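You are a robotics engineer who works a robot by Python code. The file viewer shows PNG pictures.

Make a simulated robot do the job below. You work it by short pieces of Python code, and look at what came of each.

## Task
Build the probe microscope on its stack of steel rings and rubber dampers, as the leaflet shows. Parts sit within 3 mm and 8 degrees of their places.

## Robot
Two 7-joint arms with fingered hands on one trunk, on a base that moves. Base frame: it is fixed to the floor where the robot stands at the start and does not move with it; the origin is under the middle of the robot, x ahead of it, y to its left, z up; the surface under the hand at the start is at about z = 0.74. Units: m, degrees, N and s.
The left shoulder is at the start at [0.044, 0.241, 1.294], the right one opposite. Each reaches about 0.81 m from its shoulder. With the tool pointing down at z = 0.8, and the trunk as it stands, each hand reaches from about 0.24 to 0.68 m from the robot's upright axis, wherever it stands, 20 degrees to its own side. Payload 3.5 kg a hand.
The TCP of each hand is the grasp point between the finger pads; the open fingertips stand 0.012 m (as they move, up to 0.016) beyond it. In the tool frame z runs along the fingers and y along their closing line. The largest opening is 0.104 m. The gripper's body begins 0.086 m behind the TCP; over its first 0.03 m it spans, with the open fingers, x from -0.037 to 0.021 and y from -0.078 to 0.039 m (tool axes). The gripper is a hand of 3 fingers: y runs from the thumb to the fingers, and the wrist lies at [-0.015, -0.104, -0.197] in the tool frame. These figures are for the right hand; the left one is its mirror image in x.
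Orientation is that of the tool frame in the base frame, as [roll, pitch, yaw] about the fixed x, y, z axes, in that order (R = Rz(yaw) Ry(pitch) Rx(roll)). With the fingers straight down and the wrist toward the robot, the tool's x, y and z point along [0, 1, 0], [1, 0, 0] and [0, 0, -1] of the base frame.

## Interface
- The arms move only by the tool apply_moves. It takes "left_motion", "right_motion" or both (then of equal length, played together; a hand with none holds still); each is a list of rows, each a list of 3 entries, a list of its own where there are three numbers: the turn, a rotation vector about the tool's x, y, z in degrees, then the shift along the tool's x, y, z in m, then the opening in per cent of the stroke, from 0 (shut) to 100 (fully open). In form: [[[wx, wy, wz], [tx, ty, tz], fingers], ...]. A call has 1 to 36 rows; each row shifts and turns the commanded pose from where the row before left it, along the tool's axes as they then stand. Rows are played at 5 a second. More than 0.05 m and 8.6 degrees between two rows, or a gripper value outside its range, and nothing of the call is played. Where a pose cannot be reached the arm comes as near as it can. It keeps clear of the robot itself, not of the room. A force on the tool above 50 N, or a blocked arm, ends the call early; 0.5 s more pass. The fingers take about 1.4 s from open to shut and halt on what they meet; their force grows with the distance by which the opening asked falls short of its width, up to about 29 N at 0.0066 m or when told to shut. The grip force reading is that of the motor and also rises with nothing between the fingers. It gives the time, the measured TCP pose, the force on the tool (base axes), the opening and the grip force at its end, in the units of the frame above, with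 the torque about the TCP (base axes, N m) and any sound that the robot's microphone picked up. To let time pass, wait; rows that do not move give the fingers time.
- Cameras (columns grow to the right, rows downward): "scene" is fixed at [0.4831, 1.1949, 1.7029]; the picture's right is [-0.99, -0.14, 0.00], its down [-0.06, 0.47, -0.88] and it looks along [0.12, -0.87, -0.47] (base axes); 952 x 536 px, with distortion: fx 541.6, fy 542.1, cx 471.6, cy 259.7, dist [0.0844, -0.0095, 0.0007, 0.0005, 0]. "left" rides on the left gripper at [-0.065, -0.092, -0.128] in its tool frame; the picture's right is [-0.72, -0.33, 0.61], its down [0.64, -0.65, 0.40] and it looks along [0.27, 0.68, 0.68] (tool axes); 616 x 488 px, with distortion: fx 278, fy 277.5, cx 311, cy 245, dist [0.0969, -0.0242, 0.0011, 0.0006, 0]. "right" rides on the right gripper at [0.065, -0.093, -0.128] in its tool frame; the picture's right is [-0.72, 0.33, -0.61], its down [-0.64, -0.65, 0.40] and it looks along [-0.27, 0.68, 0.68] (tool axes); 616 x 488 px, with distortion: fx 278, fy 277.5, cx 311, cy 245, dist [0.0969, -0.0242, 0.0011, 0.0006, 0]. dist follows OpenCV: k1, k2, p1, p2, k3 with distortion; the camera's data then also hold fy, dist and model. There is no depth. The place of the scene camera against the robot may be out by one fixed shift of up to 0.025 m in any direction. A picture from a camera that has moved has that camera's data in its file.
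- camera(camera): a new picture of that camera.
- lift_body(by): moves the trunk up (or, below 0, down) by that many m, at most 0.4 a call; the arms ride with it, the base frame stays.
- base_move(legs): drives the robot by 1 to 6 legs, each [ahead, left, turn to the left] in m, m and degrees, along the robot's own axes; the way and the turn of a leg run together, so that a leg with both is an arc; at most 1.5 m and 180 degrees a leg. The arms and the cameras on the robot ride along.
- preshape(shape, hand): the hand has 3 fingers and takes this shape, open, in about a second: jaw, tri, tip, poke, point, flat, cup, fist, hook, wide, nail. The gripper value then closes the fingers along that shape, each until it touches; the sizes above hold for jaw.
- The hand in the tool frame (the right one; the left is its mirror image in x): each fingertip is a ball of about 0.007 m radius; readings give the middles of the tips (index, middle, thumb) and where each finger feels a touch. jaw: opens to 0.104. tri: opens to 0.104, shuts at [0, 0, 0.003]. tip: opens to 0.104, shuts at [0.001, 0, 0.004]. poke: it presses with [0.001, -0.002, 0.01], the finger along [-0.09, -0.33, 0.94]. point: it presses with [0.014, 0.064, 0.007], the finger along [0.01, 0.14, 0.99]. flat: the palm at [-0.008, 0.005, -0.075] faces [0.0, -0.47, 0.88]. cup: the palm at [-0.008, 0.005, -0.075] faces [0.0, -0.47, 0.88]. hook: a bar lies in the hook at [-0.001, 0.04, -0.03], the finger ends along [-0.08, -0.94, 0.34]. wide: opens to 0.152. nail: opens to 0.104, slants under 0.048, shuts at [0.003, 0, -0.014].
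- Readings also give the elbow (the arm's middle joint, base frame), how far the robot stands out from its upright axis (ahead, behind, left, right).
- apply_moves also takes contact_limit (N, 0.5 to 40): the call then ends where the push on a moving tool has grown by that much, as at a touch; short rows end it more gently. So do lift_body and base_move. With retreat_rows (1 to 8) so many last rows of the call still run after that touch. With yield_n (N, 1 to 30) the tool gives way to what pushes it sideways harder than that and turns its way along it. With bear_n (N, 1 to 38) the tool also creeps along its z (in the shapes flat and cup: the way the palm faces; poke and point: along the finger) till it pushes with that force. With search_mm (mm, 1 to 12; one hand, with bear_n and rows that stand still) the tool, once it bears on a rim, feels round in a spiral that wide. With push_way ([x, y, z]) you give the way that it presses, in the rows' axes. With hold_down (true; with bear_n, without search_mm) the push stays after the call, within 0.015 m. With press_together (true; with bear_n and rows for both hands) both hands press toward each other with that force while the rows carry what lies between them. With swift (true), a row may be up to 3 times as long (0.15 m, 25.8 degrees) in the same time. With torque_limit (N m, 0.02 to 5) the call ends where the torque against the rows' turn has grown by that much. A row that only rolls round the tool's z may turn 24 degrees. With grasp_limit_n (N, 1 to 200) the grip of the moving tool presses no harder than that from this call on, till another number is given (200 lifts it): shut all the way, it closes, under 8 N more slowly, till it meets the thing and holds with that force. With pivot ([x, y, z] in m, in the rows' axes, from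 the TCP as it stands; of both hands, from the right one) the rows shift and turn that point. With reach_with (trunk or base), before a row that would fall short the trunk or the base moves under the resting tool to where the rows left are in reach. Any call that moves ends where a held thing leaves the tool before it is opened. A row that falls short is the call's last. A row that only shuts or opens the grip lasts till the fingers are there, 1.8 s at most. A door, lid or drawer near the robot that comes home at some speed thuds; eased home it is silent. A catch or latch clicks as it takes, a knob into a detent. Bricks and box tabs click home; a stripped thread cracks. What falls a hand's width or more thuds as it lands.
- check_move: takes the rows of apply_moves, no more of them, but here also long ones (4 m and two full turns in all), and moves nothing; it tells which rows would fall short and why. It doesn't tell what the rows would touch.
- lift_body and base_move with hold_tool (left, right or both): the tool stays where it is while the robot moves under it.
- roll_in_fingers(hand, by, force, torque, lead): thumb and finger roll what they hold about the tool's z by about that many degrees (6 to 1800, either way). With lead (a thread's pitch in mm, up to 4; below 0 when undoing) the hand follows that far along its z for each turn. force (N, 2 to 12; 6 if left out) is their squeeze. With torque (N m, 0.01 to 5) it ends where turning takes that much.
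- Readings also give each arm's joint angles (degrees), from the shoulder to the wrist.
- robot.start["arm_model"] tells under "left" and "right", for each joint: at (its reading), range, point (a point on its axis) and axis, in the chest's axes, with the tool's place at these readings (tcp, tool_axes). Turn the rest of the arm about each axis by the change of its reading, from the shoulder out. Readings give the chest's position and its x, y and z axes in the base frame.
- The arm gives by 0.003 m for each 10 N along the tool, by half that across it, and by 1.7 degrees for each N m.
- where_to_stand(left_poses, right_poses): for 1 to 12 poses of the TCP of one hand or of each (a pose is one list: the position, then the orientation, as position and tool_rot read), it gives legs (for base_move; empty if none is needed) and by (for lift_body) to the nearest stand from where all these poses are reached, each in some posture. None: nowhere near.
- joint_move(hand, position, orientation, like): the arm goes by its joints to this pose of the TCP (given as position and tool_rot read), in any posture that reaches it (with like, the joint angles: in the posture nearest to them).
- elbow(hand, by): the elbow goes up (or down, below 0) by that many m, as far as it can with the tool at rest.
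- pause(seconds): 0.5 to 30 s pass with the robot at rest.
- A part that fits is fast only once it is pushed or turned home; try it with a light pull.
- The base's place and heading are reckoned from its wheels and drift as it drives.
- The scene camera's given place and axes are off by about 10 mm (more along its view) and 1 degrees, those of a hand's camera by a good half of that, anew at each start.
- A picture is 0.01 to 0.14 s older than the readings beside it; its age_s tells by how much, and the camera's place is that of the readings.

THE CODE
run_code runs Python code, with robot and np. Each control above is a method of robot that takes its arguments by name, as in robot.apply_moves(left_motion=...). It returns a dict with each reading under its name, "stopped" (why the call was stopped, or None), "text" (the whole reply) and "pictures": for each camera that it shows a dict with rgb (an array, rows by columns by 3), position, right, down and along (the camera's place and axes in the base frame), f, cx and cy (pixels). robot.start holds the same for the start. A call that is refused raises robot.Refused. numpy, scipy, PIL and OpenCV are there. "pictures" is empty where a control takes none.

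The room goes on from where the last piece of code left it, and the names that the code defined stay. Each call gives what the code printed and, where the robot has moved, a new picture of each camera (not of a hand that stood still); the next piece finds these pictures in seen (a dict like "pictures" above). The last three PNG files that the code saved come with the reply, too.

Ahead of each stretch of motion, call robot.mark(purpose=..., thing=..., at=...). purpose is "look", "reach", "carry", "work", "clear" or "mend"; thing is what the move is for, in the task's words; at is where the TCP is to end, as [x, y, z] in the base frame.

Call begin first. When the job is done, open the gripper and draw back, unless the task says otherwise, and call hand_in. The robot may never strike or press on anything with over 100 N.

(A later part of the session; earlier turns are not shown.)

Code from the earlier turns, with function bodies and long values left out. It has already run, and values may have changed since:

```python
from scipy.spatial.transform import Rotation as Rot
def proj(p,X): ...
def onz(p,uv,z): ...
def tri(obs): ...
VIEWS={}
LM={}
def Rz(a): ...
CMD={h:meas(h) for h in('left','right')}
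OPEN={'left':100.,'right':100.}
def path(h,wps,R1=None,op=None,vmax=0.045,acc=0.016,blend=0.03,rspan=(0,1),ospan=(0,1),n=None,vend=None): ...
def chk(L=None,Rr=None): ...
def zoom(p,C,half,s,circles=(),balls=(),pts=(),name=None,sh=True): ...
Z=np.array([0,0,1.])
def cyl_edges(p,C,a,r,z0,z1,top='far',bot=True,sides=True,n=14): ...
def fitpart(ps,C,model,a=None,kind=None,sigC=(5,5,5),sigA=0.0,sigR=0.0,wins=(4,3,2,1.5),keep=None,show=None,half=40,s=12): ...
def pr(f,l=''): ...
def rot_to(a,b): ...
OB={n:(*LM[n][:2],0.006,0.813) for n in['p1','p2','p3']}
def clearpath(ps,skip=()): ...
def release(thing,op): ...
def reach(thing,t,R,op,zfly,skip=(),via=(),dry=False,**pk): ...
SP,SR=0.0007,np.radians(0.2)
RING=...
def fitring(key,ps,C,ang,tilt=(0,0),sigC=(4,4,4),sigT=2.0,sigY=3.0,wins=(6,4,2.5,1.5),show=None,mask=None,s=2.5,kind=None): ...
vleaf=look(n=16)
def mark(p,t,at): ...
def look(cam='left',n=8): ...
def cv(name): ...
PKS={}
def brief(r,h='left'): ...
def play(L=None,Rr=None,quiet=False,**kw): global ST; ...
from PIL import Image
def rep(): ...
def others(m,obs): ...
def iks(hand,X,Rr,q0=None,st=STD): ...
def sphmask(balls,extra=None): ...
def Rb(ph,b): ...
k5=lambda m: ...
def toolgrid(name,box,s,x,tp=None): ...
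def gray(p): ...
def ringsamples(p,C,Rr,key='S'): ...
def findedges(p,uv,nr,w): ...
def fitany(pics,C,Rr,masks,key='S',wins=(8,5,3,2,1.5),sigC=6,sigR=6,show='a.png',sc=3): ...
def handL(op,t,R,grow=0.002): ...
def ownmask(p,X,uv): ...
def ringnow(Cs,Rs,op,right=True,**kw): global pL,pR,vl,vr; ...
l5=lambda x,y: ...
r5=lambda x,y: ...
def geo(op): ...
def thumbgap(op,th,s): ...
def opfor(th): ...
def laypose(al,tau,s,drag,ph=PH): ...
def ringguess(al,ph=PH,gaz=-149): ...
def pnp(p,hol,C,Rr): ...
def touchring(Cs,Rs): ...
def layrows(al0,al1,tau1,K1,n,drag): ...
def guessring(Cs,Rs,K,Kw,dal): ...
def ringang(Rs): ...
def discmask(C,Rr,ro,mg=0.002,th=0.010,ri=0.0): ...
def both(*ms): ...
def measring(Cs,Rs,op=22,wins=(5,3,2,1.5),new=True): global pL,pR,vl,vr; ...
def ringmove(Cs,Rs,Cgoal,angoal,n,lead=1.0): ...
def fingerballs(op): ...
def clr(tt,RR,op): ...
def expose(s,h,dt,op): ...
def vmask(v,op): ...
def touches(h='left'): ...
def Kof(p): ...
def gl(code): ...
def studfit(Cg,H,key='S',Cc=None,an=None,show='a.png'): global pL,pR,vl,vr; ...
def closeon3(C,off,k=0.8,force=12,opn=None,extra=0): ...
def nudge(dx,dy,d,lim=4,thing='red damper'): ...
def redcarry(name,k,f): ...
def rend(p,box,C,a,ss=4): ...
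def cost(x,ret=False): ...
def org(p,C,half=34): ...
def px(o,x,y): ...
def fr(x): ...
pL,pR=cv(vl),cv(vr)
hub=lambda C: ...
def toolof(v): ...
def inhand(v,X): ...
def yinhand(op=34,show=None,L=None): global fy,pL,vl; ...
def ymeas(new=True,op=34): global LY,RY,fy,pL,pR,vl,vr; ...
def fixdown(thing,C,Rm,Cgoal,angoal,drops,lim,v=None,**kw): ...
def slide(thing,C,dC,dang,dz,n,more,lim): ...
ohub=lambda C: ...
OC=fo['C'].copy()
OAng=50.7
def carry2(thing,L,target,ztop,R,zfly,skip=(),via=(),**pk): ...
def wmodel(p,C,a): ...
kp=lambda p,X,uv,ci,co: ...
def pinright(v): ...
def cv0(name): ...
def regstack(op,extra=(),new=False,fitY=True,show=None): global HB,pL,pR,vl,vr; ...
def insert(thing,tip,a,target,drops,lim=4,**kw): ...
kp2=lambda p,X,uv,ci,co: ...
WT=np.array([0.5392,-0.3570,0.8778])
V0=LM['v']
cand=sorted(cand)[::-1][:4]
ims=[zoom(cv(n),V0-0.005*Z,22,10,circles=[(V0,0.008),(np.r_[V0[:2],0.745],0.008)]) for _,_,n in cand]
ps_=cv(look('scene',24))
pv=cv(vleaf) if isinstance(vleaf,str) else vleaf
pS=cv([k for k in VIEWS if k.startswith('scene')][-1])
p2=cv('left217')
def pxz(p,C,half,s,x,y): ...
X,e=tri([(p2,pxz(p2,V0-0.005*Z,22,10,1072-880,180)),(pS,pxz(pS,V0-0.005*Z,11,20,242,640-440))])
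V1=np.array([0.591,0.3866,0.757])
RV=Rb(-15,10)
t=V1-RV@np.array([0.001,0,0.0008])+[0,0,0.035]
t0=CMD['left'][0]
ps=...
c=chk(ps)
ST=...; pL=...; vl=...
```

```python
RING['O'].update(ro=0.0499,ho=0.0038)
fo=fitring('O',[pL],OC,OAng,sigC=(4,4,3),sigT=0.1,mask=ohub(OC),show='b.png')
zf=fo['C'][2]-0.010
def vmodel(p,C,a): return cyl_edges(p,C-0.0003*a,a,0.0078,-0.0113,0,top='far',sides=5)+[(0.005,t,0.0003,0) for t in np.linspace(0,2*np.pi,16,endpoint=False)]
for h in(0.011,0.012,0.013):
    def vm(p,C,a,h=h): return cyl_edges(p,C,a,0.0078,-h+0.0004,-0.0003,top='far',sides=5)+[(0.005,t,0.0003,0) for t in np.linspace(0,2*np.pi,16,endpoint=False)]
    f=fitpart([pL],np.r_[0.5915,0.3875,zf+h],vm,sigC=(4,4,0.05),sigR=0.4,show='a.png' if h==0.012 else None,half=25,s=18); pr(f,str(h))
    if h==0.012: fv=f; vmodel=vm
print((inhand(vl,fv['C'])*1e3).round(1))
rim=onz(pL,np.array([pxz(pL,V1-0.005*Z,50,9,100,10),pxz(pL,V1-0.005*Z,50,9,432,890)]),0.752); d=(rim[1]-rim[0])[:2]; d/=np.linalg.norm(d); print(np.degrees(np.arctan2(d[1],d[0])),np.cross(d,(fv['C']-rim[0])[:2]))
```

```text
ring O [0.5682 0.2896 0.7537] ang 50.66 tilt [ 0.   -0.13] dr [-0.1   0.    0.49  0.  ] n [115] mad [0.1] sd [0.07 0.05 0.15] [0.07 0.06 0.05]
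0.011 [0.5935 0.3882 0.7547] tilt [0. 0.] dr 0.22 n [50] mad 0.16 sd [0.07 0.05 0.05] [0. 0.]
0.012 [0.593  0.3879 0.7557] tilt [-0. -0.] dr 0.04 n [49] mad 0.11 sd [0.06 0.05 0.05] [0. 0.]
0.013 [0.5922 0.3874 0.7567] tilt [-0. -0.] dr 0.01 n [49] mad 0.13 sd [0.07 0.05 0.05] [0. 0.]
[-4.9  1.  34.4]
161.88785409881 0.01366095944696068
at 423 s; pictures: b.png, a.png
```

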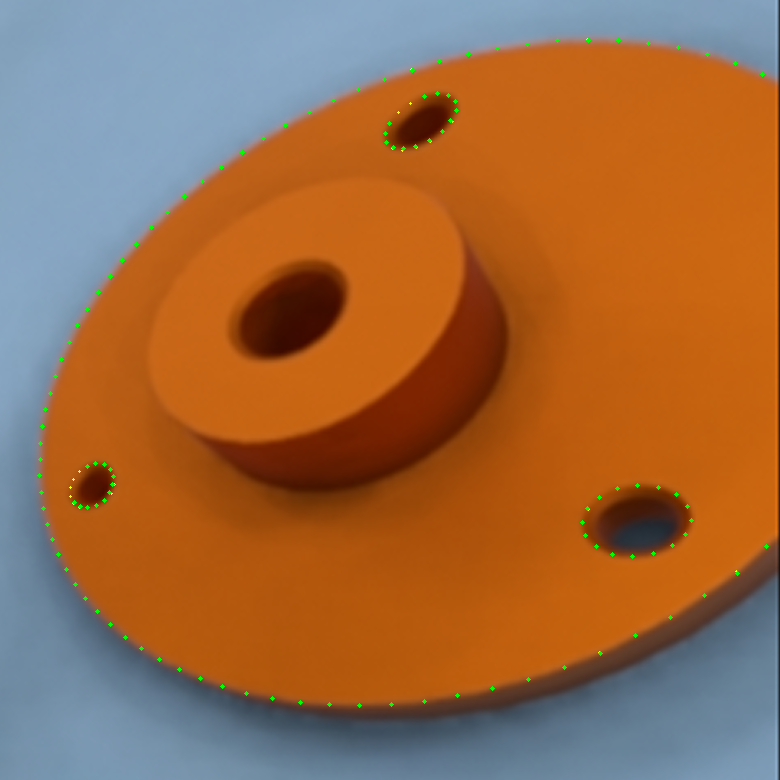

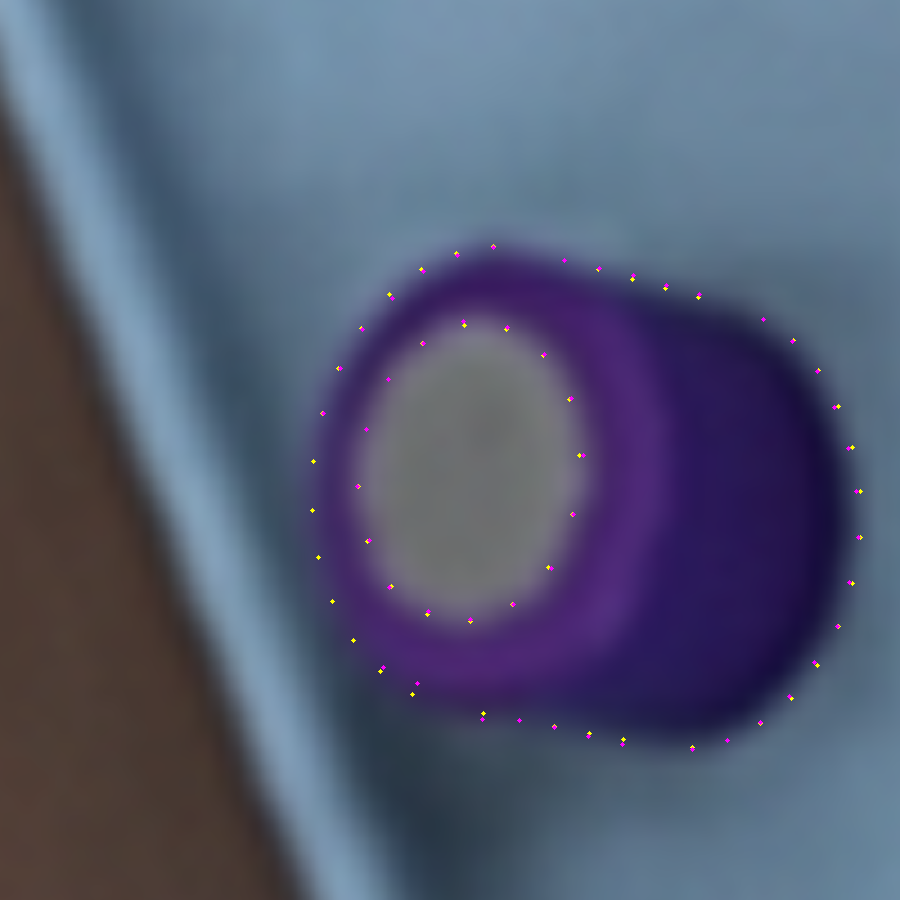

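```python
PIN=np.array([0.0012,0.0007,0.004])
t_,R_=toolof(vl); CMD['left']=(t_,R_); PKS['left']=np.diag([0.0006]*3+[SR]*3)**2
RV=Rb(-17,10); t=fv['C']-0.0033*Z-RV@PIN
ps=path('left',[[t[0],t[1],t[2]+0.018],t],RV,27,blend=0.008,acc=0.006,vend=0.004,ospan=(0,0.55),rspan=(0,0.5)); print([(round(p[2],4),round(o)) for p,_,o in ps])
mark('reach','purple sample',t); r=play(ps,contact_limit=3)
vl=look('left',6); pL=cv(vl); t_,R_=toolof(vl)
fo=fitring('O',[pL],OC,OAng,sigC=(4,4,3),sigT=0.1,mask=ohub(OC)); zf=fo['C'][2]-0.010
def tipballs(v,grow=0.0): 
    t_,R_=toolof(v); T=np.array(ST['left_fingertips']); return [np.r_[t_+R_@(T[i]+[0.0012,0.0007,0]),0.007+grow] for i in(0,2)]
fv=fitpart([pL],np.r_[fv['C'][:2],zf+0.012],vmodel,sigC=(3,3,0.3),sigR=0.1,keep=k5(sphmask(tipballs(vl,0.002)))); pr(fv)
print((inhand(vl,fv['C']-0.0033*Z)*1e3).round(1))
Image.fromarray(zoom(pL,fv['C'],50,9,circles=[(fv['C'],0.0078)],balls=[(b[:3],b[3]) for b in tipballs(vl)])).save('a.png')
```

```text
[(np.float64(0.7874), 88), (np.float64(0.7801), 60), (np.float64(0.7698), 27), (np.float64(0.7624), 27), (np.float64(0.7578), 27), (np.float64(0.7561), 27)]
t=425.0 left stop=None pos=[0.5891 0.3841 0.7571] rot=[179.7, -10.0, 73.8] err=[-2.7 -2.2  1. ] [-0.1 -0.3  0.1] F=[-0.2, 0.0, -0.7] M=[-0.06, 0.03, 0.03] open=0.0298 grip=0.1
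   tips [[-0.0002, 0.0204, 0.0044], [0.009, -0.0041, -0.0477], [-0.0004, -0.0212, 0.0025]] q [26.7, 89.6, -91.4, 50.2, 40.6, 28.3, 64.0] chest [0.0221, -0.1954, 1.1758]
ring O [0.5674 0.2888 0.754 ] ang 50.69 tilt [ 0.08 -0.11] dr [-0.02  0.    0.52  0.  ] n [121] mad [0.12] sd [0.08 0.05 0.12] [0.05 0.05 0.04]
 [0.5924 0.3873 0.7558] tilt [-0. -0.] dr 0.05 n [43] mad 0.1 sd [0.28 0.15 0.27] [0. 0.]
[2.5 1.9 4.3]
at 425 s; pictures: scene, left, a.png
```

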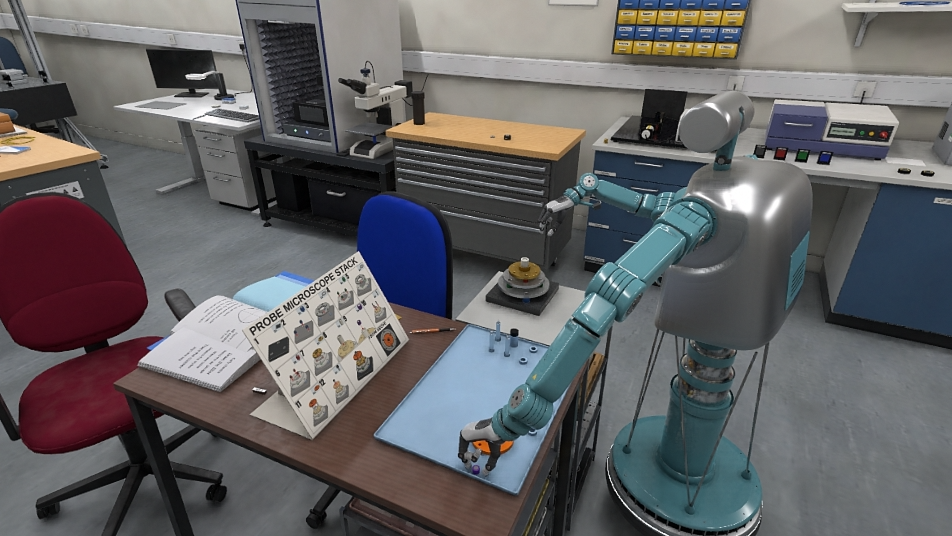

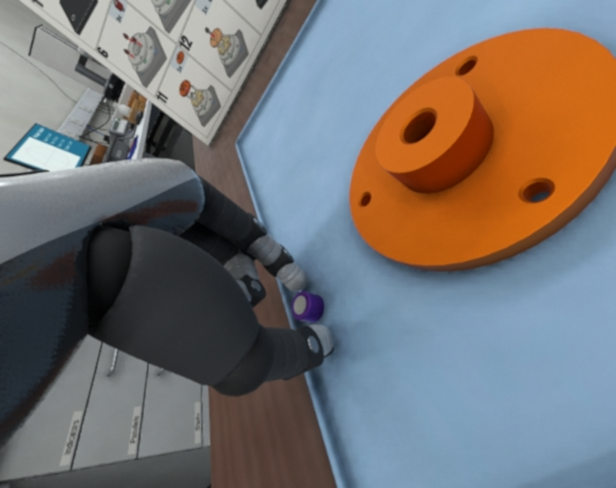

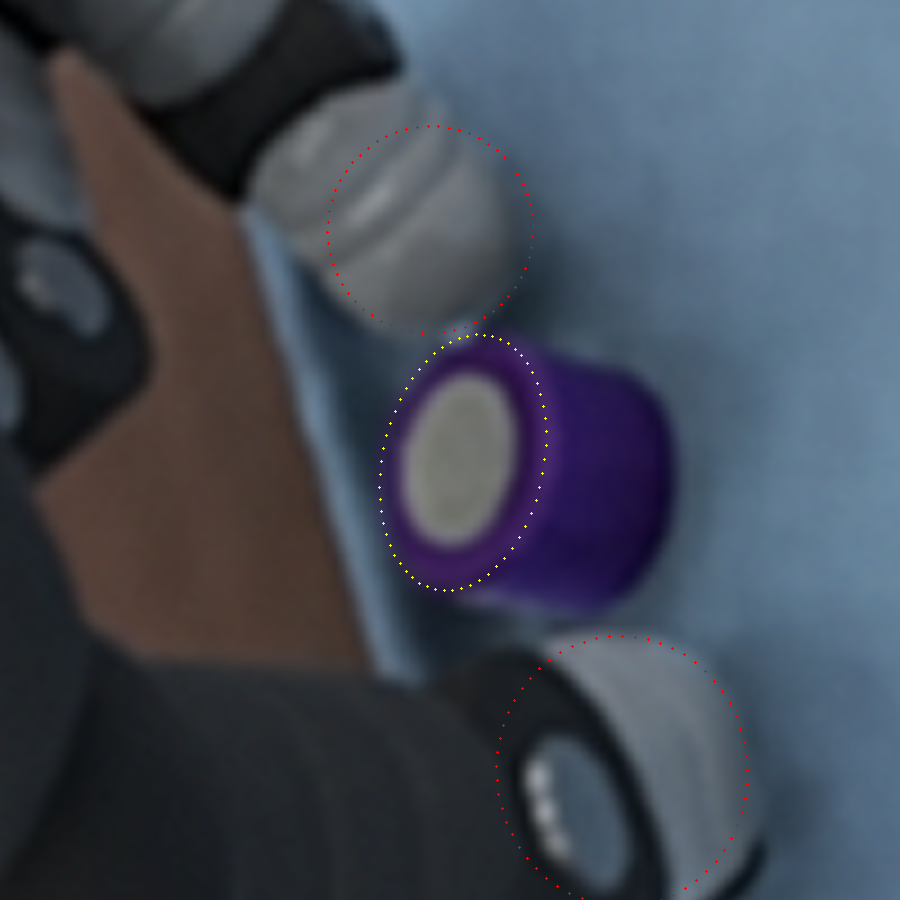

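```python
CMD['left']=(t_,R_); RV=R_@Rot.from_euler('x',-2.5,degrees=True).as_matrix(); t=fv['C']-0.0032*Z-RV@np.array([0.0014,0.0003,0.0035]); print((t-t_)*1e3)
r=play([(t,RV,22),(t,RV,0),(t,RV,0)],grasp_limit_n=5)
vl=look('left',6); pL=cv(vl); t_,R_=toolof(vl)
fo=fitring('O',[pL],OC,OAng,sigC=(4,4,3),sigT=0.1,mask=ohub(OC)); zf=fo['C'][2]-0.010
fv=fitpart([pL],np.r_[fv['C'][:2],zf+0.012],vmodel,sigC=(3,3,0.3),sigR=0.1,sigA=3,keep=k5(sphmask(tipballs(vl,0.002)+handL(12,t_,R_,0.001)[40:]))); pr(fv)
LV=inhand(vl,fv['C']); AV=R_.T@fv['a']; print((inhand(vl,fv['C']-0.0032*Z)*1e3).round(1))
Image.fromarray(zoom(pL,fv['C'],50,9,circles=[(fv['C'],0.0078)],balls=[(b[:3],b[3]) for b in tipballs(vl)])).save('a.png')
```

```text
[ 1.7205  0.72   -0.5478]
t=426.9 left stop=None pos=[0.5914 0.3869 0.7593] rot=[177.6, -10.1, 73.4] err=[-0.   1.4  3.5] [ 0.2  0.2 -0.3] F=[-0.3, 0.3, 2.8] M=[0.03, 0.03, 0.01] open=0.0079 grip=4.8
   tips [[-0.0001, 0.012, 0.0038], [0.0091, -0.0026, -0.0537], [-0.0002, -0.0135, 0.0033]] q [25.6, 89.0, -92.0, 49.0, 46.3, 30.8, 59.4] chest [0.0218, -0.1955, 1.1758]
   > left_mean force: [-0.6, 0.02, 2.96]
   > left_touch: [[-0.0011, 0.007, 0.004], -, [-0.001, -0.0116, 0.0061]]
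ring O [0.5665 0.2897 0.7535] ang 50.71 tilt [-0.01 -0.11] dr [-0.04  0.    0.54  0.  ] n [112] mad [0.1] sd [0.08 0.06 0.12] [0.05 0.05 0.04]
 [0.591  0.3881 0.7555] tilt [-0.5 -0. ] dr -0.02 n [18] mad 0.07 sd [0.32 0.18 0.29] [1.3 0.7]
[0.2 0.  5. ]
at 427 s; pictures: scene, left, a.png
```

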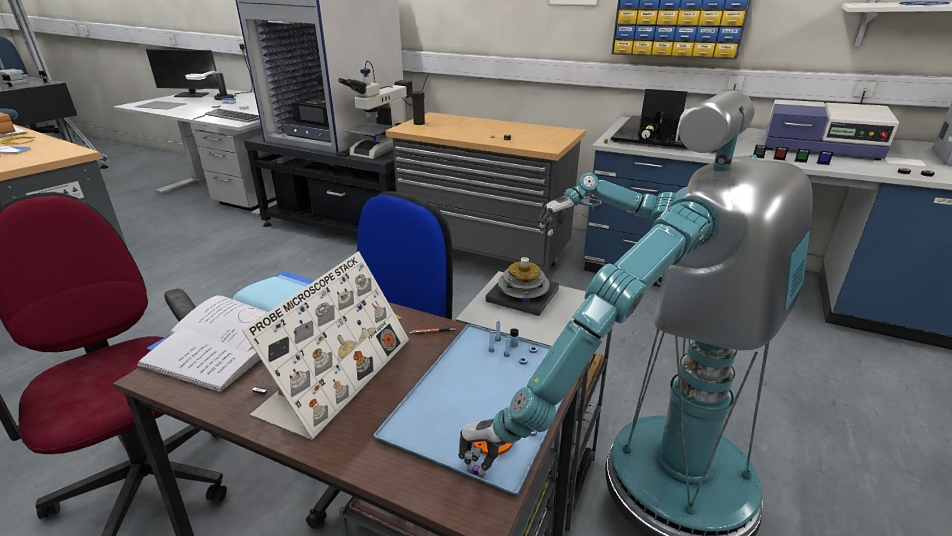

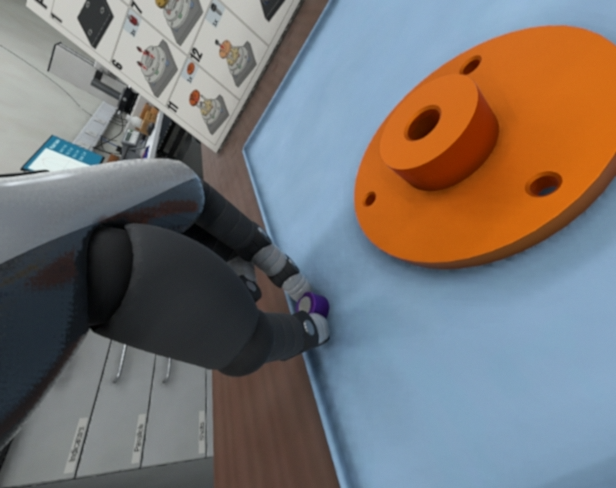

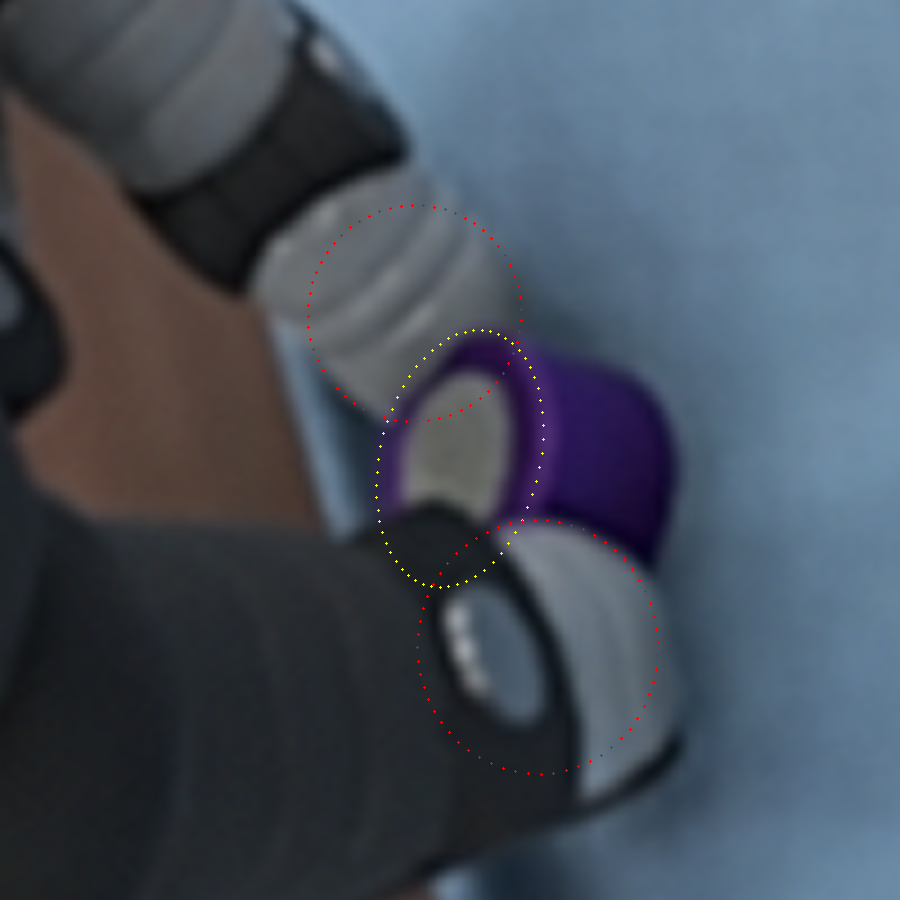

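```python
CMD['left']=(t_-0.001*Z,R_); p,Q=CMD['left']; mark('carry','purple sample',p+0.012*Z)
r=play([(p+z*Z,Q,0) for z in(0.002,0.006,0.012)])
vl=look('left',6); pL=cv(vl); t_,R_=toolof(vl)
fv=fitpart([pL],t_+R_@LV,vmodel,a=R_@AV,sigC=(1,1,1),sigR=0.05,sigA=4,keep=k5(sphmask(tipballs(vl,0.002)+handL(12,t_,R_,0.001)[40:]))); pr(fv)
print(LV*1e3,inhand(vl,fv['C'])*1e3)
Image.fromarray(zoom(pL,fv['C'],50,9,circles=[(fv['C'],0.0078)],balls=[(b[:3],b[3]) for b in tipballs(vl)])).save('a.png')
```

```text
t=427.9 left stop=None pos=[0.5909 0.3859 0.7697] rot=[177.8, -9.9, 73.3] err=[ 0.3 -1.2  1.6] [-0.2  0.1 -0. ] F=[-1.2, 0.0, 0.5] M=[0.0, -0.01, -0.02] open=0.0079 grip=4.8
   tips [[-0.0001, 0.012, 0.0038], [0.0094, -0.0029, -0.057], [-0.0002, -0.0135, 0.0033]] q [25.8, 91.4, -91.4, 51.8, 45.4, 30.1, 59.7] chest [0.022, -0.1954, 1.1758]
   > left_touch: [[-0.0007, 0.0069, 0.0038], -, [-0.0012, -0.0093, 0.0037]]
 [0.591  0.3874 0.7681] tilt [-1.4 -0.2] dr -0.01 n [19] mad 0.06 sd [0.55 0.26 0.52] [1.3 0.6]
[0.7894 0.1332 1.8097] [0.7979 0.268  2.1364]
at 428 s; pictures: scene, left, a.png
```

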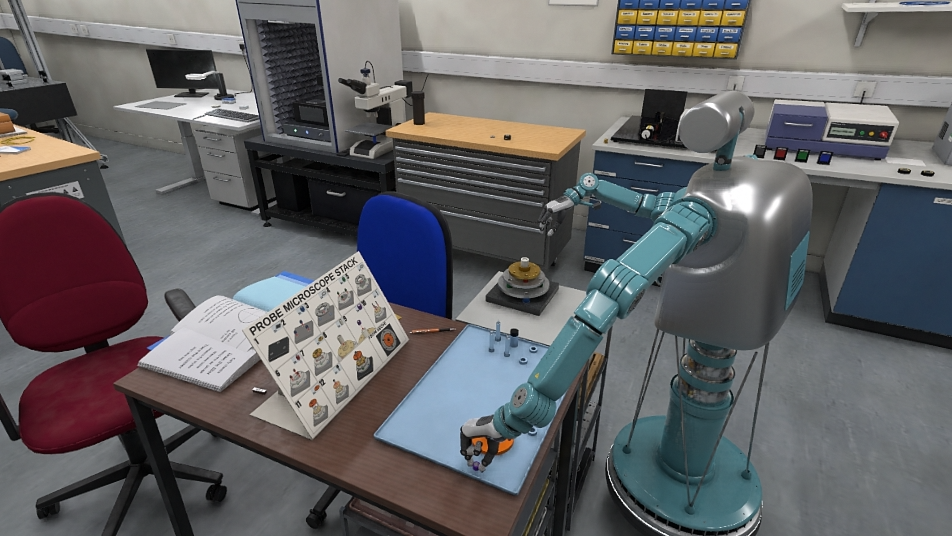

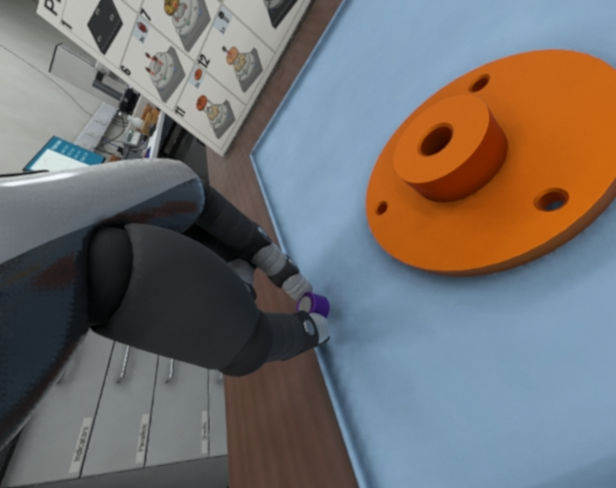

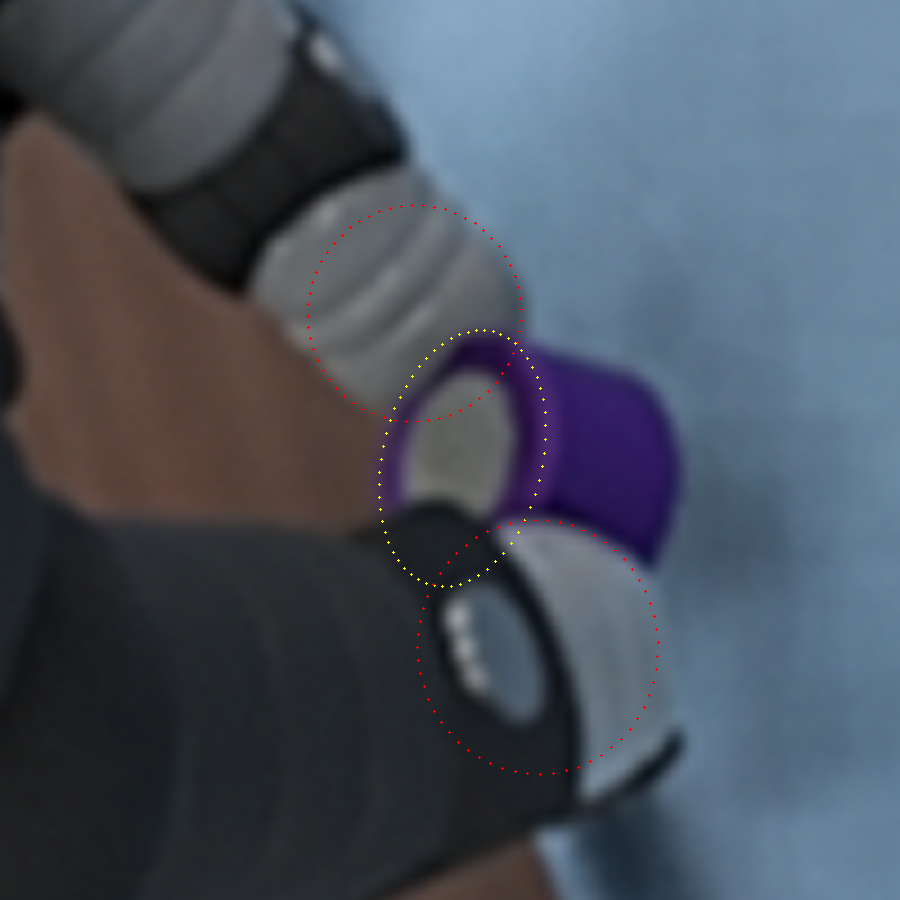

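```python
LV=inhand(vl,fv['C']); AV=R_.T@fv['a']; OB.pop('v',None)
Rg=Rz(-38)@rot_to(R_@AV,Z)@R_; tg=WT+[0,0,0.012+0.005]-Rg@LV; t0=CMD['left'][0]
ps=path('left',[[t0[0],t0[1]-0.005,0.815],[0.56,0.02,0.86],[tg[0],tg[1]+0.02,0.918],tg],Rg,0,blend=0.05,acc=0.008,vend=0.006,vmax=0.04,rspan=(0.15,0.85)); print(len(ps),clearpath(ps,['ST','S2','Y2','Yh2'])); c=chk(ps)
if 'every row' in c['text']:
    mark('carry','purple sample',tg-0.008*Z); r=play(ps)
    vl=look('left',4); vr=look('right',4); pinright(vr); t_,R_=toolof(vl); Cv=t_+R_@LV
    fy=regstack(12,[(WT-0.036*Z,0.013,0.036),(Cv-0.012*Z,0.008,0.012)]); t_,R_=toolof(vl); Cv=t_+R_@LV
    FB=tipballs(vl,0.002)+handL(12,t_,R_,0.001)[40:]
    g=fitpart([pL,pR],Cv,vmodel,a=R_@AV,sigC=(1.5,1.5,1.5),sigR=0.05,sigA=2,keep=k5(sphmask(FB)),show='a.png',half=36,s=12); pr(g)
    print('top',((g['C']-WT)*1e3).round(2),'bottom',((g['C']-0.012*g['a']-WT)*1e3).round(2),inhand(vl,g['C'])*1e3)
    Image.fromarray(np.hstack([zoom(p,WT+0.005*Z,36,12,circles=[(WT,0.0128),(WT,0.0087),(g['C']-0.0116*g['a'],0.0078,(255,0,0))]) for p in(pL,pR)])).save('b.png')
```

```text
26 [(7.0, 'W2'), (37.4, 'Oh'), (39.1, 'O'), (39.3, 'p3')]
every row is in reach
left fingertips at the last pose, as now bent (base frame): [[0.543, -0.361, 0.896], [0.532, -0.349, 0.958], [0.528, -0.34, 0.897]]
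t=433.4 left stop=None pos=[ 0.5401 -0.3587  0.8987] rot=[178.7, -9.6, 35.2] err=[ 2.  -1.3  1.9] [-0.1 -0.3  0. ] F=[0.3, -0.5, -1.1] M=[0.02, 0.0, 0.01] open=0.0079 grip=5.2
   tips [[-0.0001, 0.012, 0.0038], [0.0094, -0.0029, -0.057], [-0.0002, -0.0135, 0.0033]] q [77.8, 34.8, -76.7, 101.2, 41.6, -70.1, 40.6] chest [0.0229, -0.1959, 1.1748]
   > left_touch: [[-0.0009, 0.0071, 0.0039], -, [-0.0009, -0.0078, 0.0027]]
left238 [ 0.09  0.06 -0.04] [-0.2  0.9  1.8] mad 0.22 of:0.3 on:0.0
[ 0.5393 -0.3571  0.8176] 40.45 {'ro': np.float64(69.49), 'ri': np.float64(30.11), 'ho': np.float64(5.7), 'hi': np.float64(4.62), 'Ro': np.float64(57.0), 'Ri': np.float64(40.99), 'e_on': np.float64(-0.31), 'e_f': np.float64(0.1)}
right239 [-0.01 -0.   -0.01] [ 0.  -0.1  0.1] mad 0.12 i1n:1.9 of:0.1 on:0.1
[ 0.5393 -0.3571  0.8176] 40.45 {'ro': np.float64(69.49), 'ri': np.float64(30.11), 'ho': np.float64(5.7), 'hi': np.float64(4.62), 'Ro': np.float64(57.0), 'Ri': np.float64(40.99), 'e_on': np.float64(-0.31), 'e_f': np.float64(0.1)}
ring Y [ 0.5392 -0.3572  0.8415] ang -18.82 tilt [-0.02 -0.02] dr [ 0.2  -0.    0.27  0.23] n [148] mad [0.13] sd [0.09 0.03 0.12] [0.04 0.04 0.06]
 [ 0.5418 -0.359   0.8971] tilt [-0.7 -1. ] dr -0.02 n [19, 28] mad 0.22 sd [0.15 0.11 0.1 ] [0.8 0.8]
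top [ 2.65 -1.96 19.3 ] bottom [ 2.79 -1.74  7.31] [-0.0463 -0.3711  1.1537]
at 433 s; pictures: scene, left, a.png, b.png
```

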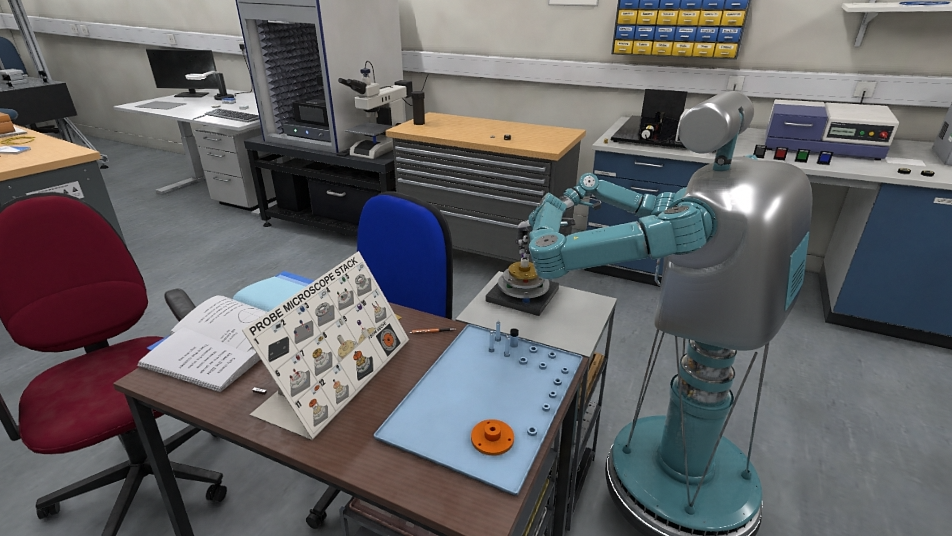

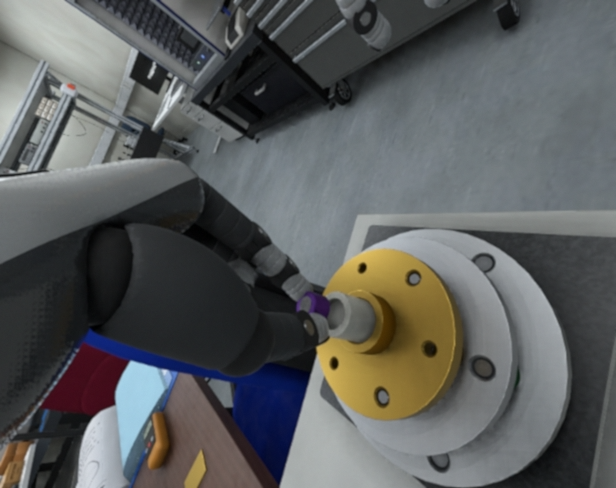

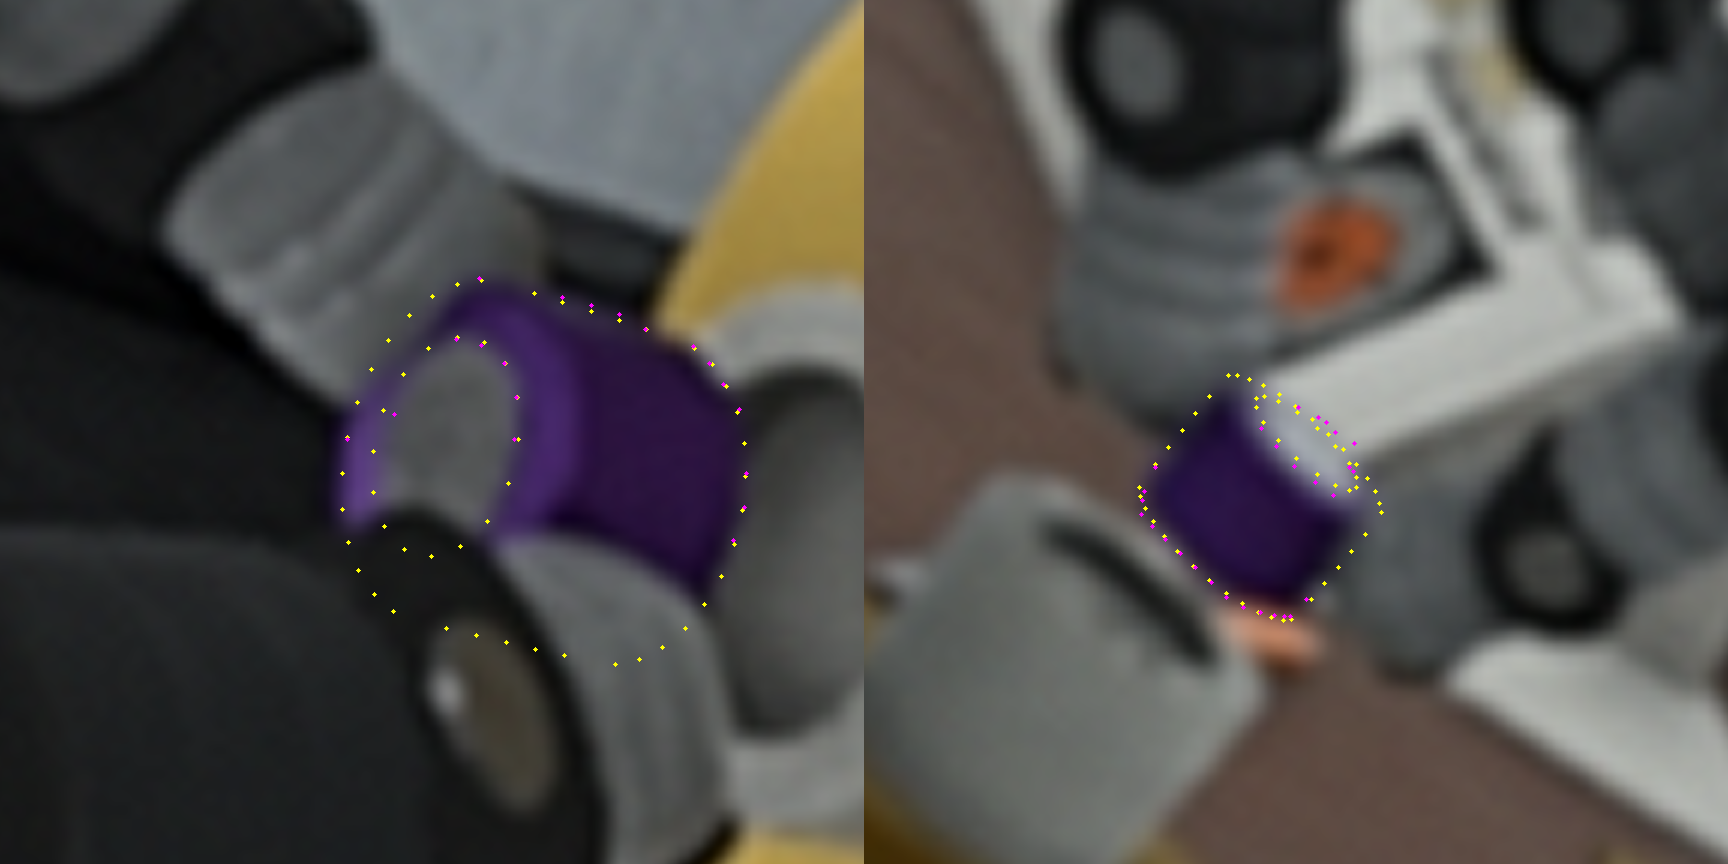

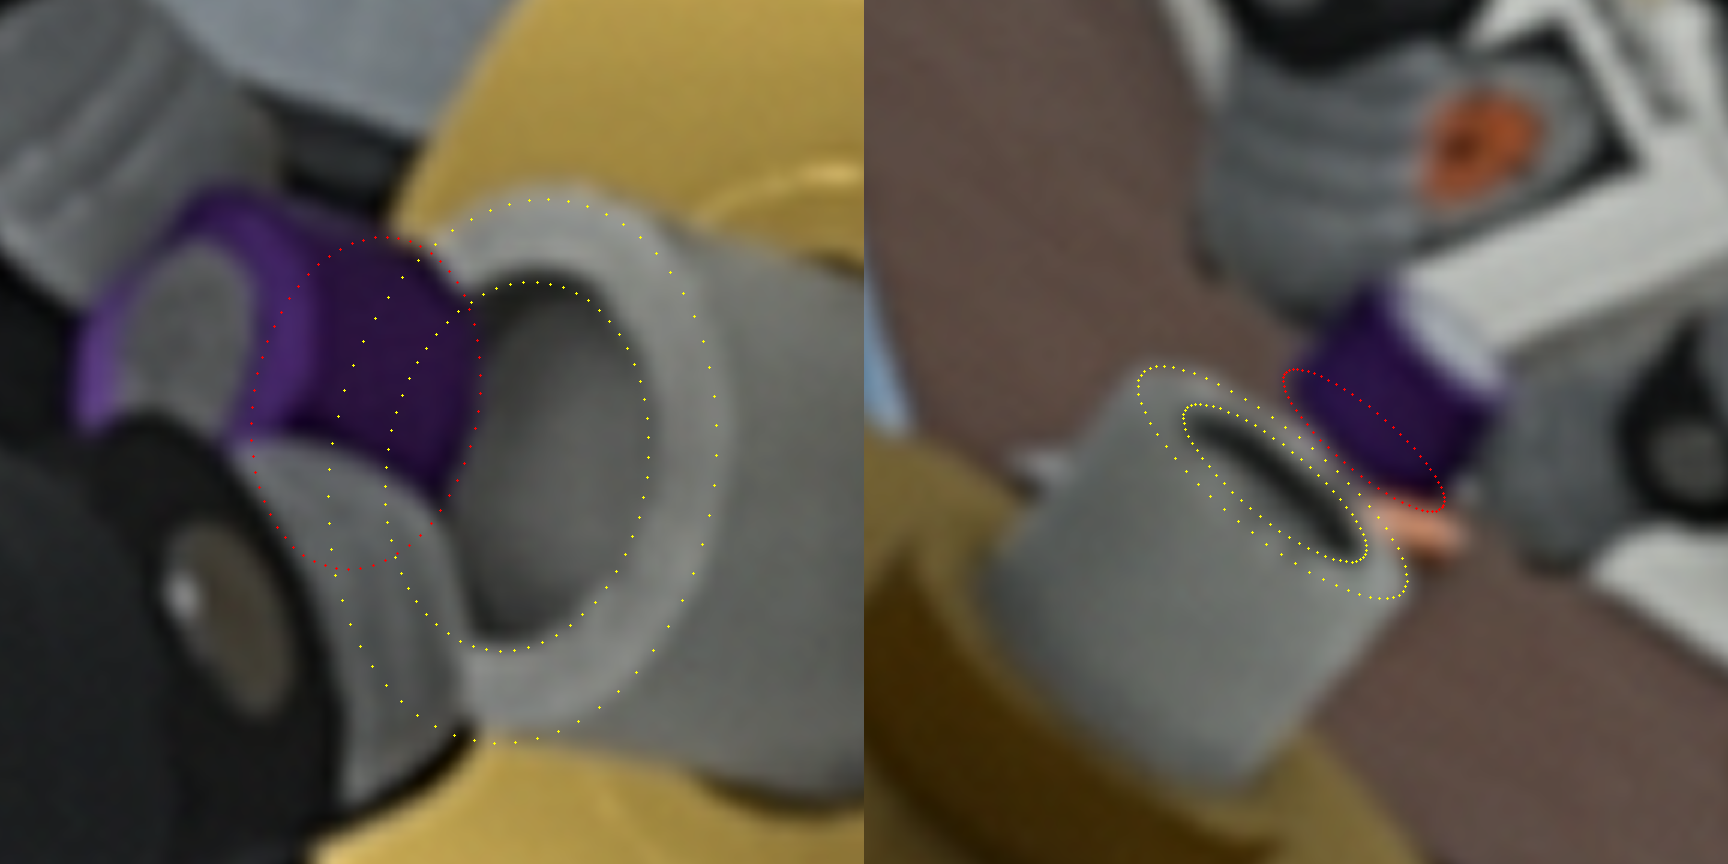

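```python
def wtop(p,C,a): return cyl_edges(p,C-0.0003*a,a,0.0128,-0.019,0,top='all',bot=False,sides=6)+[(0.0087,t,0,0) for t in np.linspace(0,2*np.pi,18,endpoint=False)]
kv=others(sphmask(FB),[(g['C']-0.012*Z,0.008,0.012)])
w=fitpart([pL,pR],WT,wtop,sigC=(1,1,0.4),sigR=0.1,keep=k5(kv),show='a.png',half=36,s=12); pr(w)
tip=g['C']-0.012*g['a']; print('offset',((tip-w['C'])*1e3).round(2))
WT=w['C'].copy(); gap=tip[2]-WT[2]
r=insert('purple sample',tip,(g['a']+Z)/np.linalg.norm(g['a']+Z),WT,[0.001,0.0035,gap-0.002],2.5)
vl=look('left',4); vr=look('right',4); pinright(vr); t_,R_=toolof(vl); LV=np.array([0.0002,-0.0002,0.0014]); Cv=t_+R_@LV
fy=regstack(12,[(WT-0.036*Z,0.013,0.036),(Cv-0.012*Z,0.008,0.012)]); t_,R_=toolof(vl); Cv=t_+R_@LV
FB=tipballs(vl,0.002)+handL(12,t_,R_,0.001)[40:]
g=fitpart([pL,pR],Cv,vmodel,a=R_@AV,sigC=(1.5,1.5,1.5),sigR=0.05,sigA=2,keep=k5(sphmask(FB))); pr(g)
w=fitpart([pL,pR],WT,wtop,sigC=(0.4,0.4,0.3),sigR=0.1,keep=k5(others(sphmask(FB),[(g['C']-0.012*Z,0.008,0.012)]))); pr(w)
tip=g['C']-0.012*g['a']; print('offset',((tip-w['C'])*1e3).round(2))
Image.fromarray(np.hstack([zoom(p,WT+0.005*Z,36,12,circles=[(w['C'],0.0128),(w['C'],0.0087),(g['C']-0.0116*g['a'],0.0078,(255,0,0))]) for p in(pL,pR)])).save('b.png')
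```

```text
[ 0.5387 -0.3574  0.8778] tilt [ 0. -0.] dr 0.19 n [38, 41] mad 0.23 sd [0.09 0.04 0.09] [0. 0.]
offset [ 3.25 -1.31  7.33]
t=434.3 left stop=None pos=[ 0.5376 -0.3563  0.8958] rot=[178.5, -8.8, 35.2] err=[-1.1  1.5  2.9] [-0.1  0.2 -0.1] F=[-0.4, -0.7, -0.9] M=[-0.01, 0.01, -0.03] open=0.0079 grip=5.1
   tips [[-0.0001, 0.012, 0.0038], [0.0094, -0.0029, -0.057], [-0.0002, -0.0135, 0.0033]] q [76.9, 35.3, -76.6, 101.9, 41.1, -69.3, 41.2] chest [0.0229, -0.1959, 1.1748]
   > left_touch: [[-0.0012, 0.0074, 0.0044], -, [-0.0015, -0.0088, 0.0026]]
left240 [-0.13  0.11  0.02] [-0.4  0.   2.2] mad 0.26 of:0.6 on:0.1
[ 0.5393 -0.3571  0.8176] 40.45 {'ro': np.float64(69.49), 'ri': np.float64(30.11), 'ho': np.float64(5.7), 'hi': np.float64(4.62), 'Ro': np.float64(57.0), 'Ri': np.float64(40.99), 'e_on': np.float64(-0.31), 'e_f': np.float64(0.1)}
right241 [-0.02  0.   -0.01] [ 0.  -0.1  0.1] mad 0.15 i1n:2.1 of:0.1 on:0.2
[ 0.5393 -0.3571  0.8176] 40.45 {'ro': np.float64(69.49), 'ri': np.float64(30.11), 'ho': np.float64(5.7), 'hi': np.float64(4.62), 'Ro': np.float64(57.0), 'Ri': np.float64(40.99), 'e_on': np.float64(-0.31), 'e_f': np.float64(0.1)}
ring Y [ 0.5393 -0.3571  0.8416] ang -18.88 tilt [-0.03  0.02] dr [ 0.25 -0.    0.26  0.21] n [140] mad [0.18] sd [0.09 0.03 0.13] [0.05 0.04 0.06]
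 [ 0.5386 -0.3572  0.8885] tilt [1.2 3.7] dr -0.0 n [20, 26] mad 0.21 sd [0.15 0.12 0.1 ] [1.  1.1]
 [ 0.5388 -0.3572  0.8777] tilt [-0.  0.] dr 0.16 n [21, 32] mad 0.27 sd [0.11 0.06 0.11] [0. 0.]
offset [-0.39 -0.78 -1.22]
at 434 s; pictures: scene, left, a.png, b.png
```

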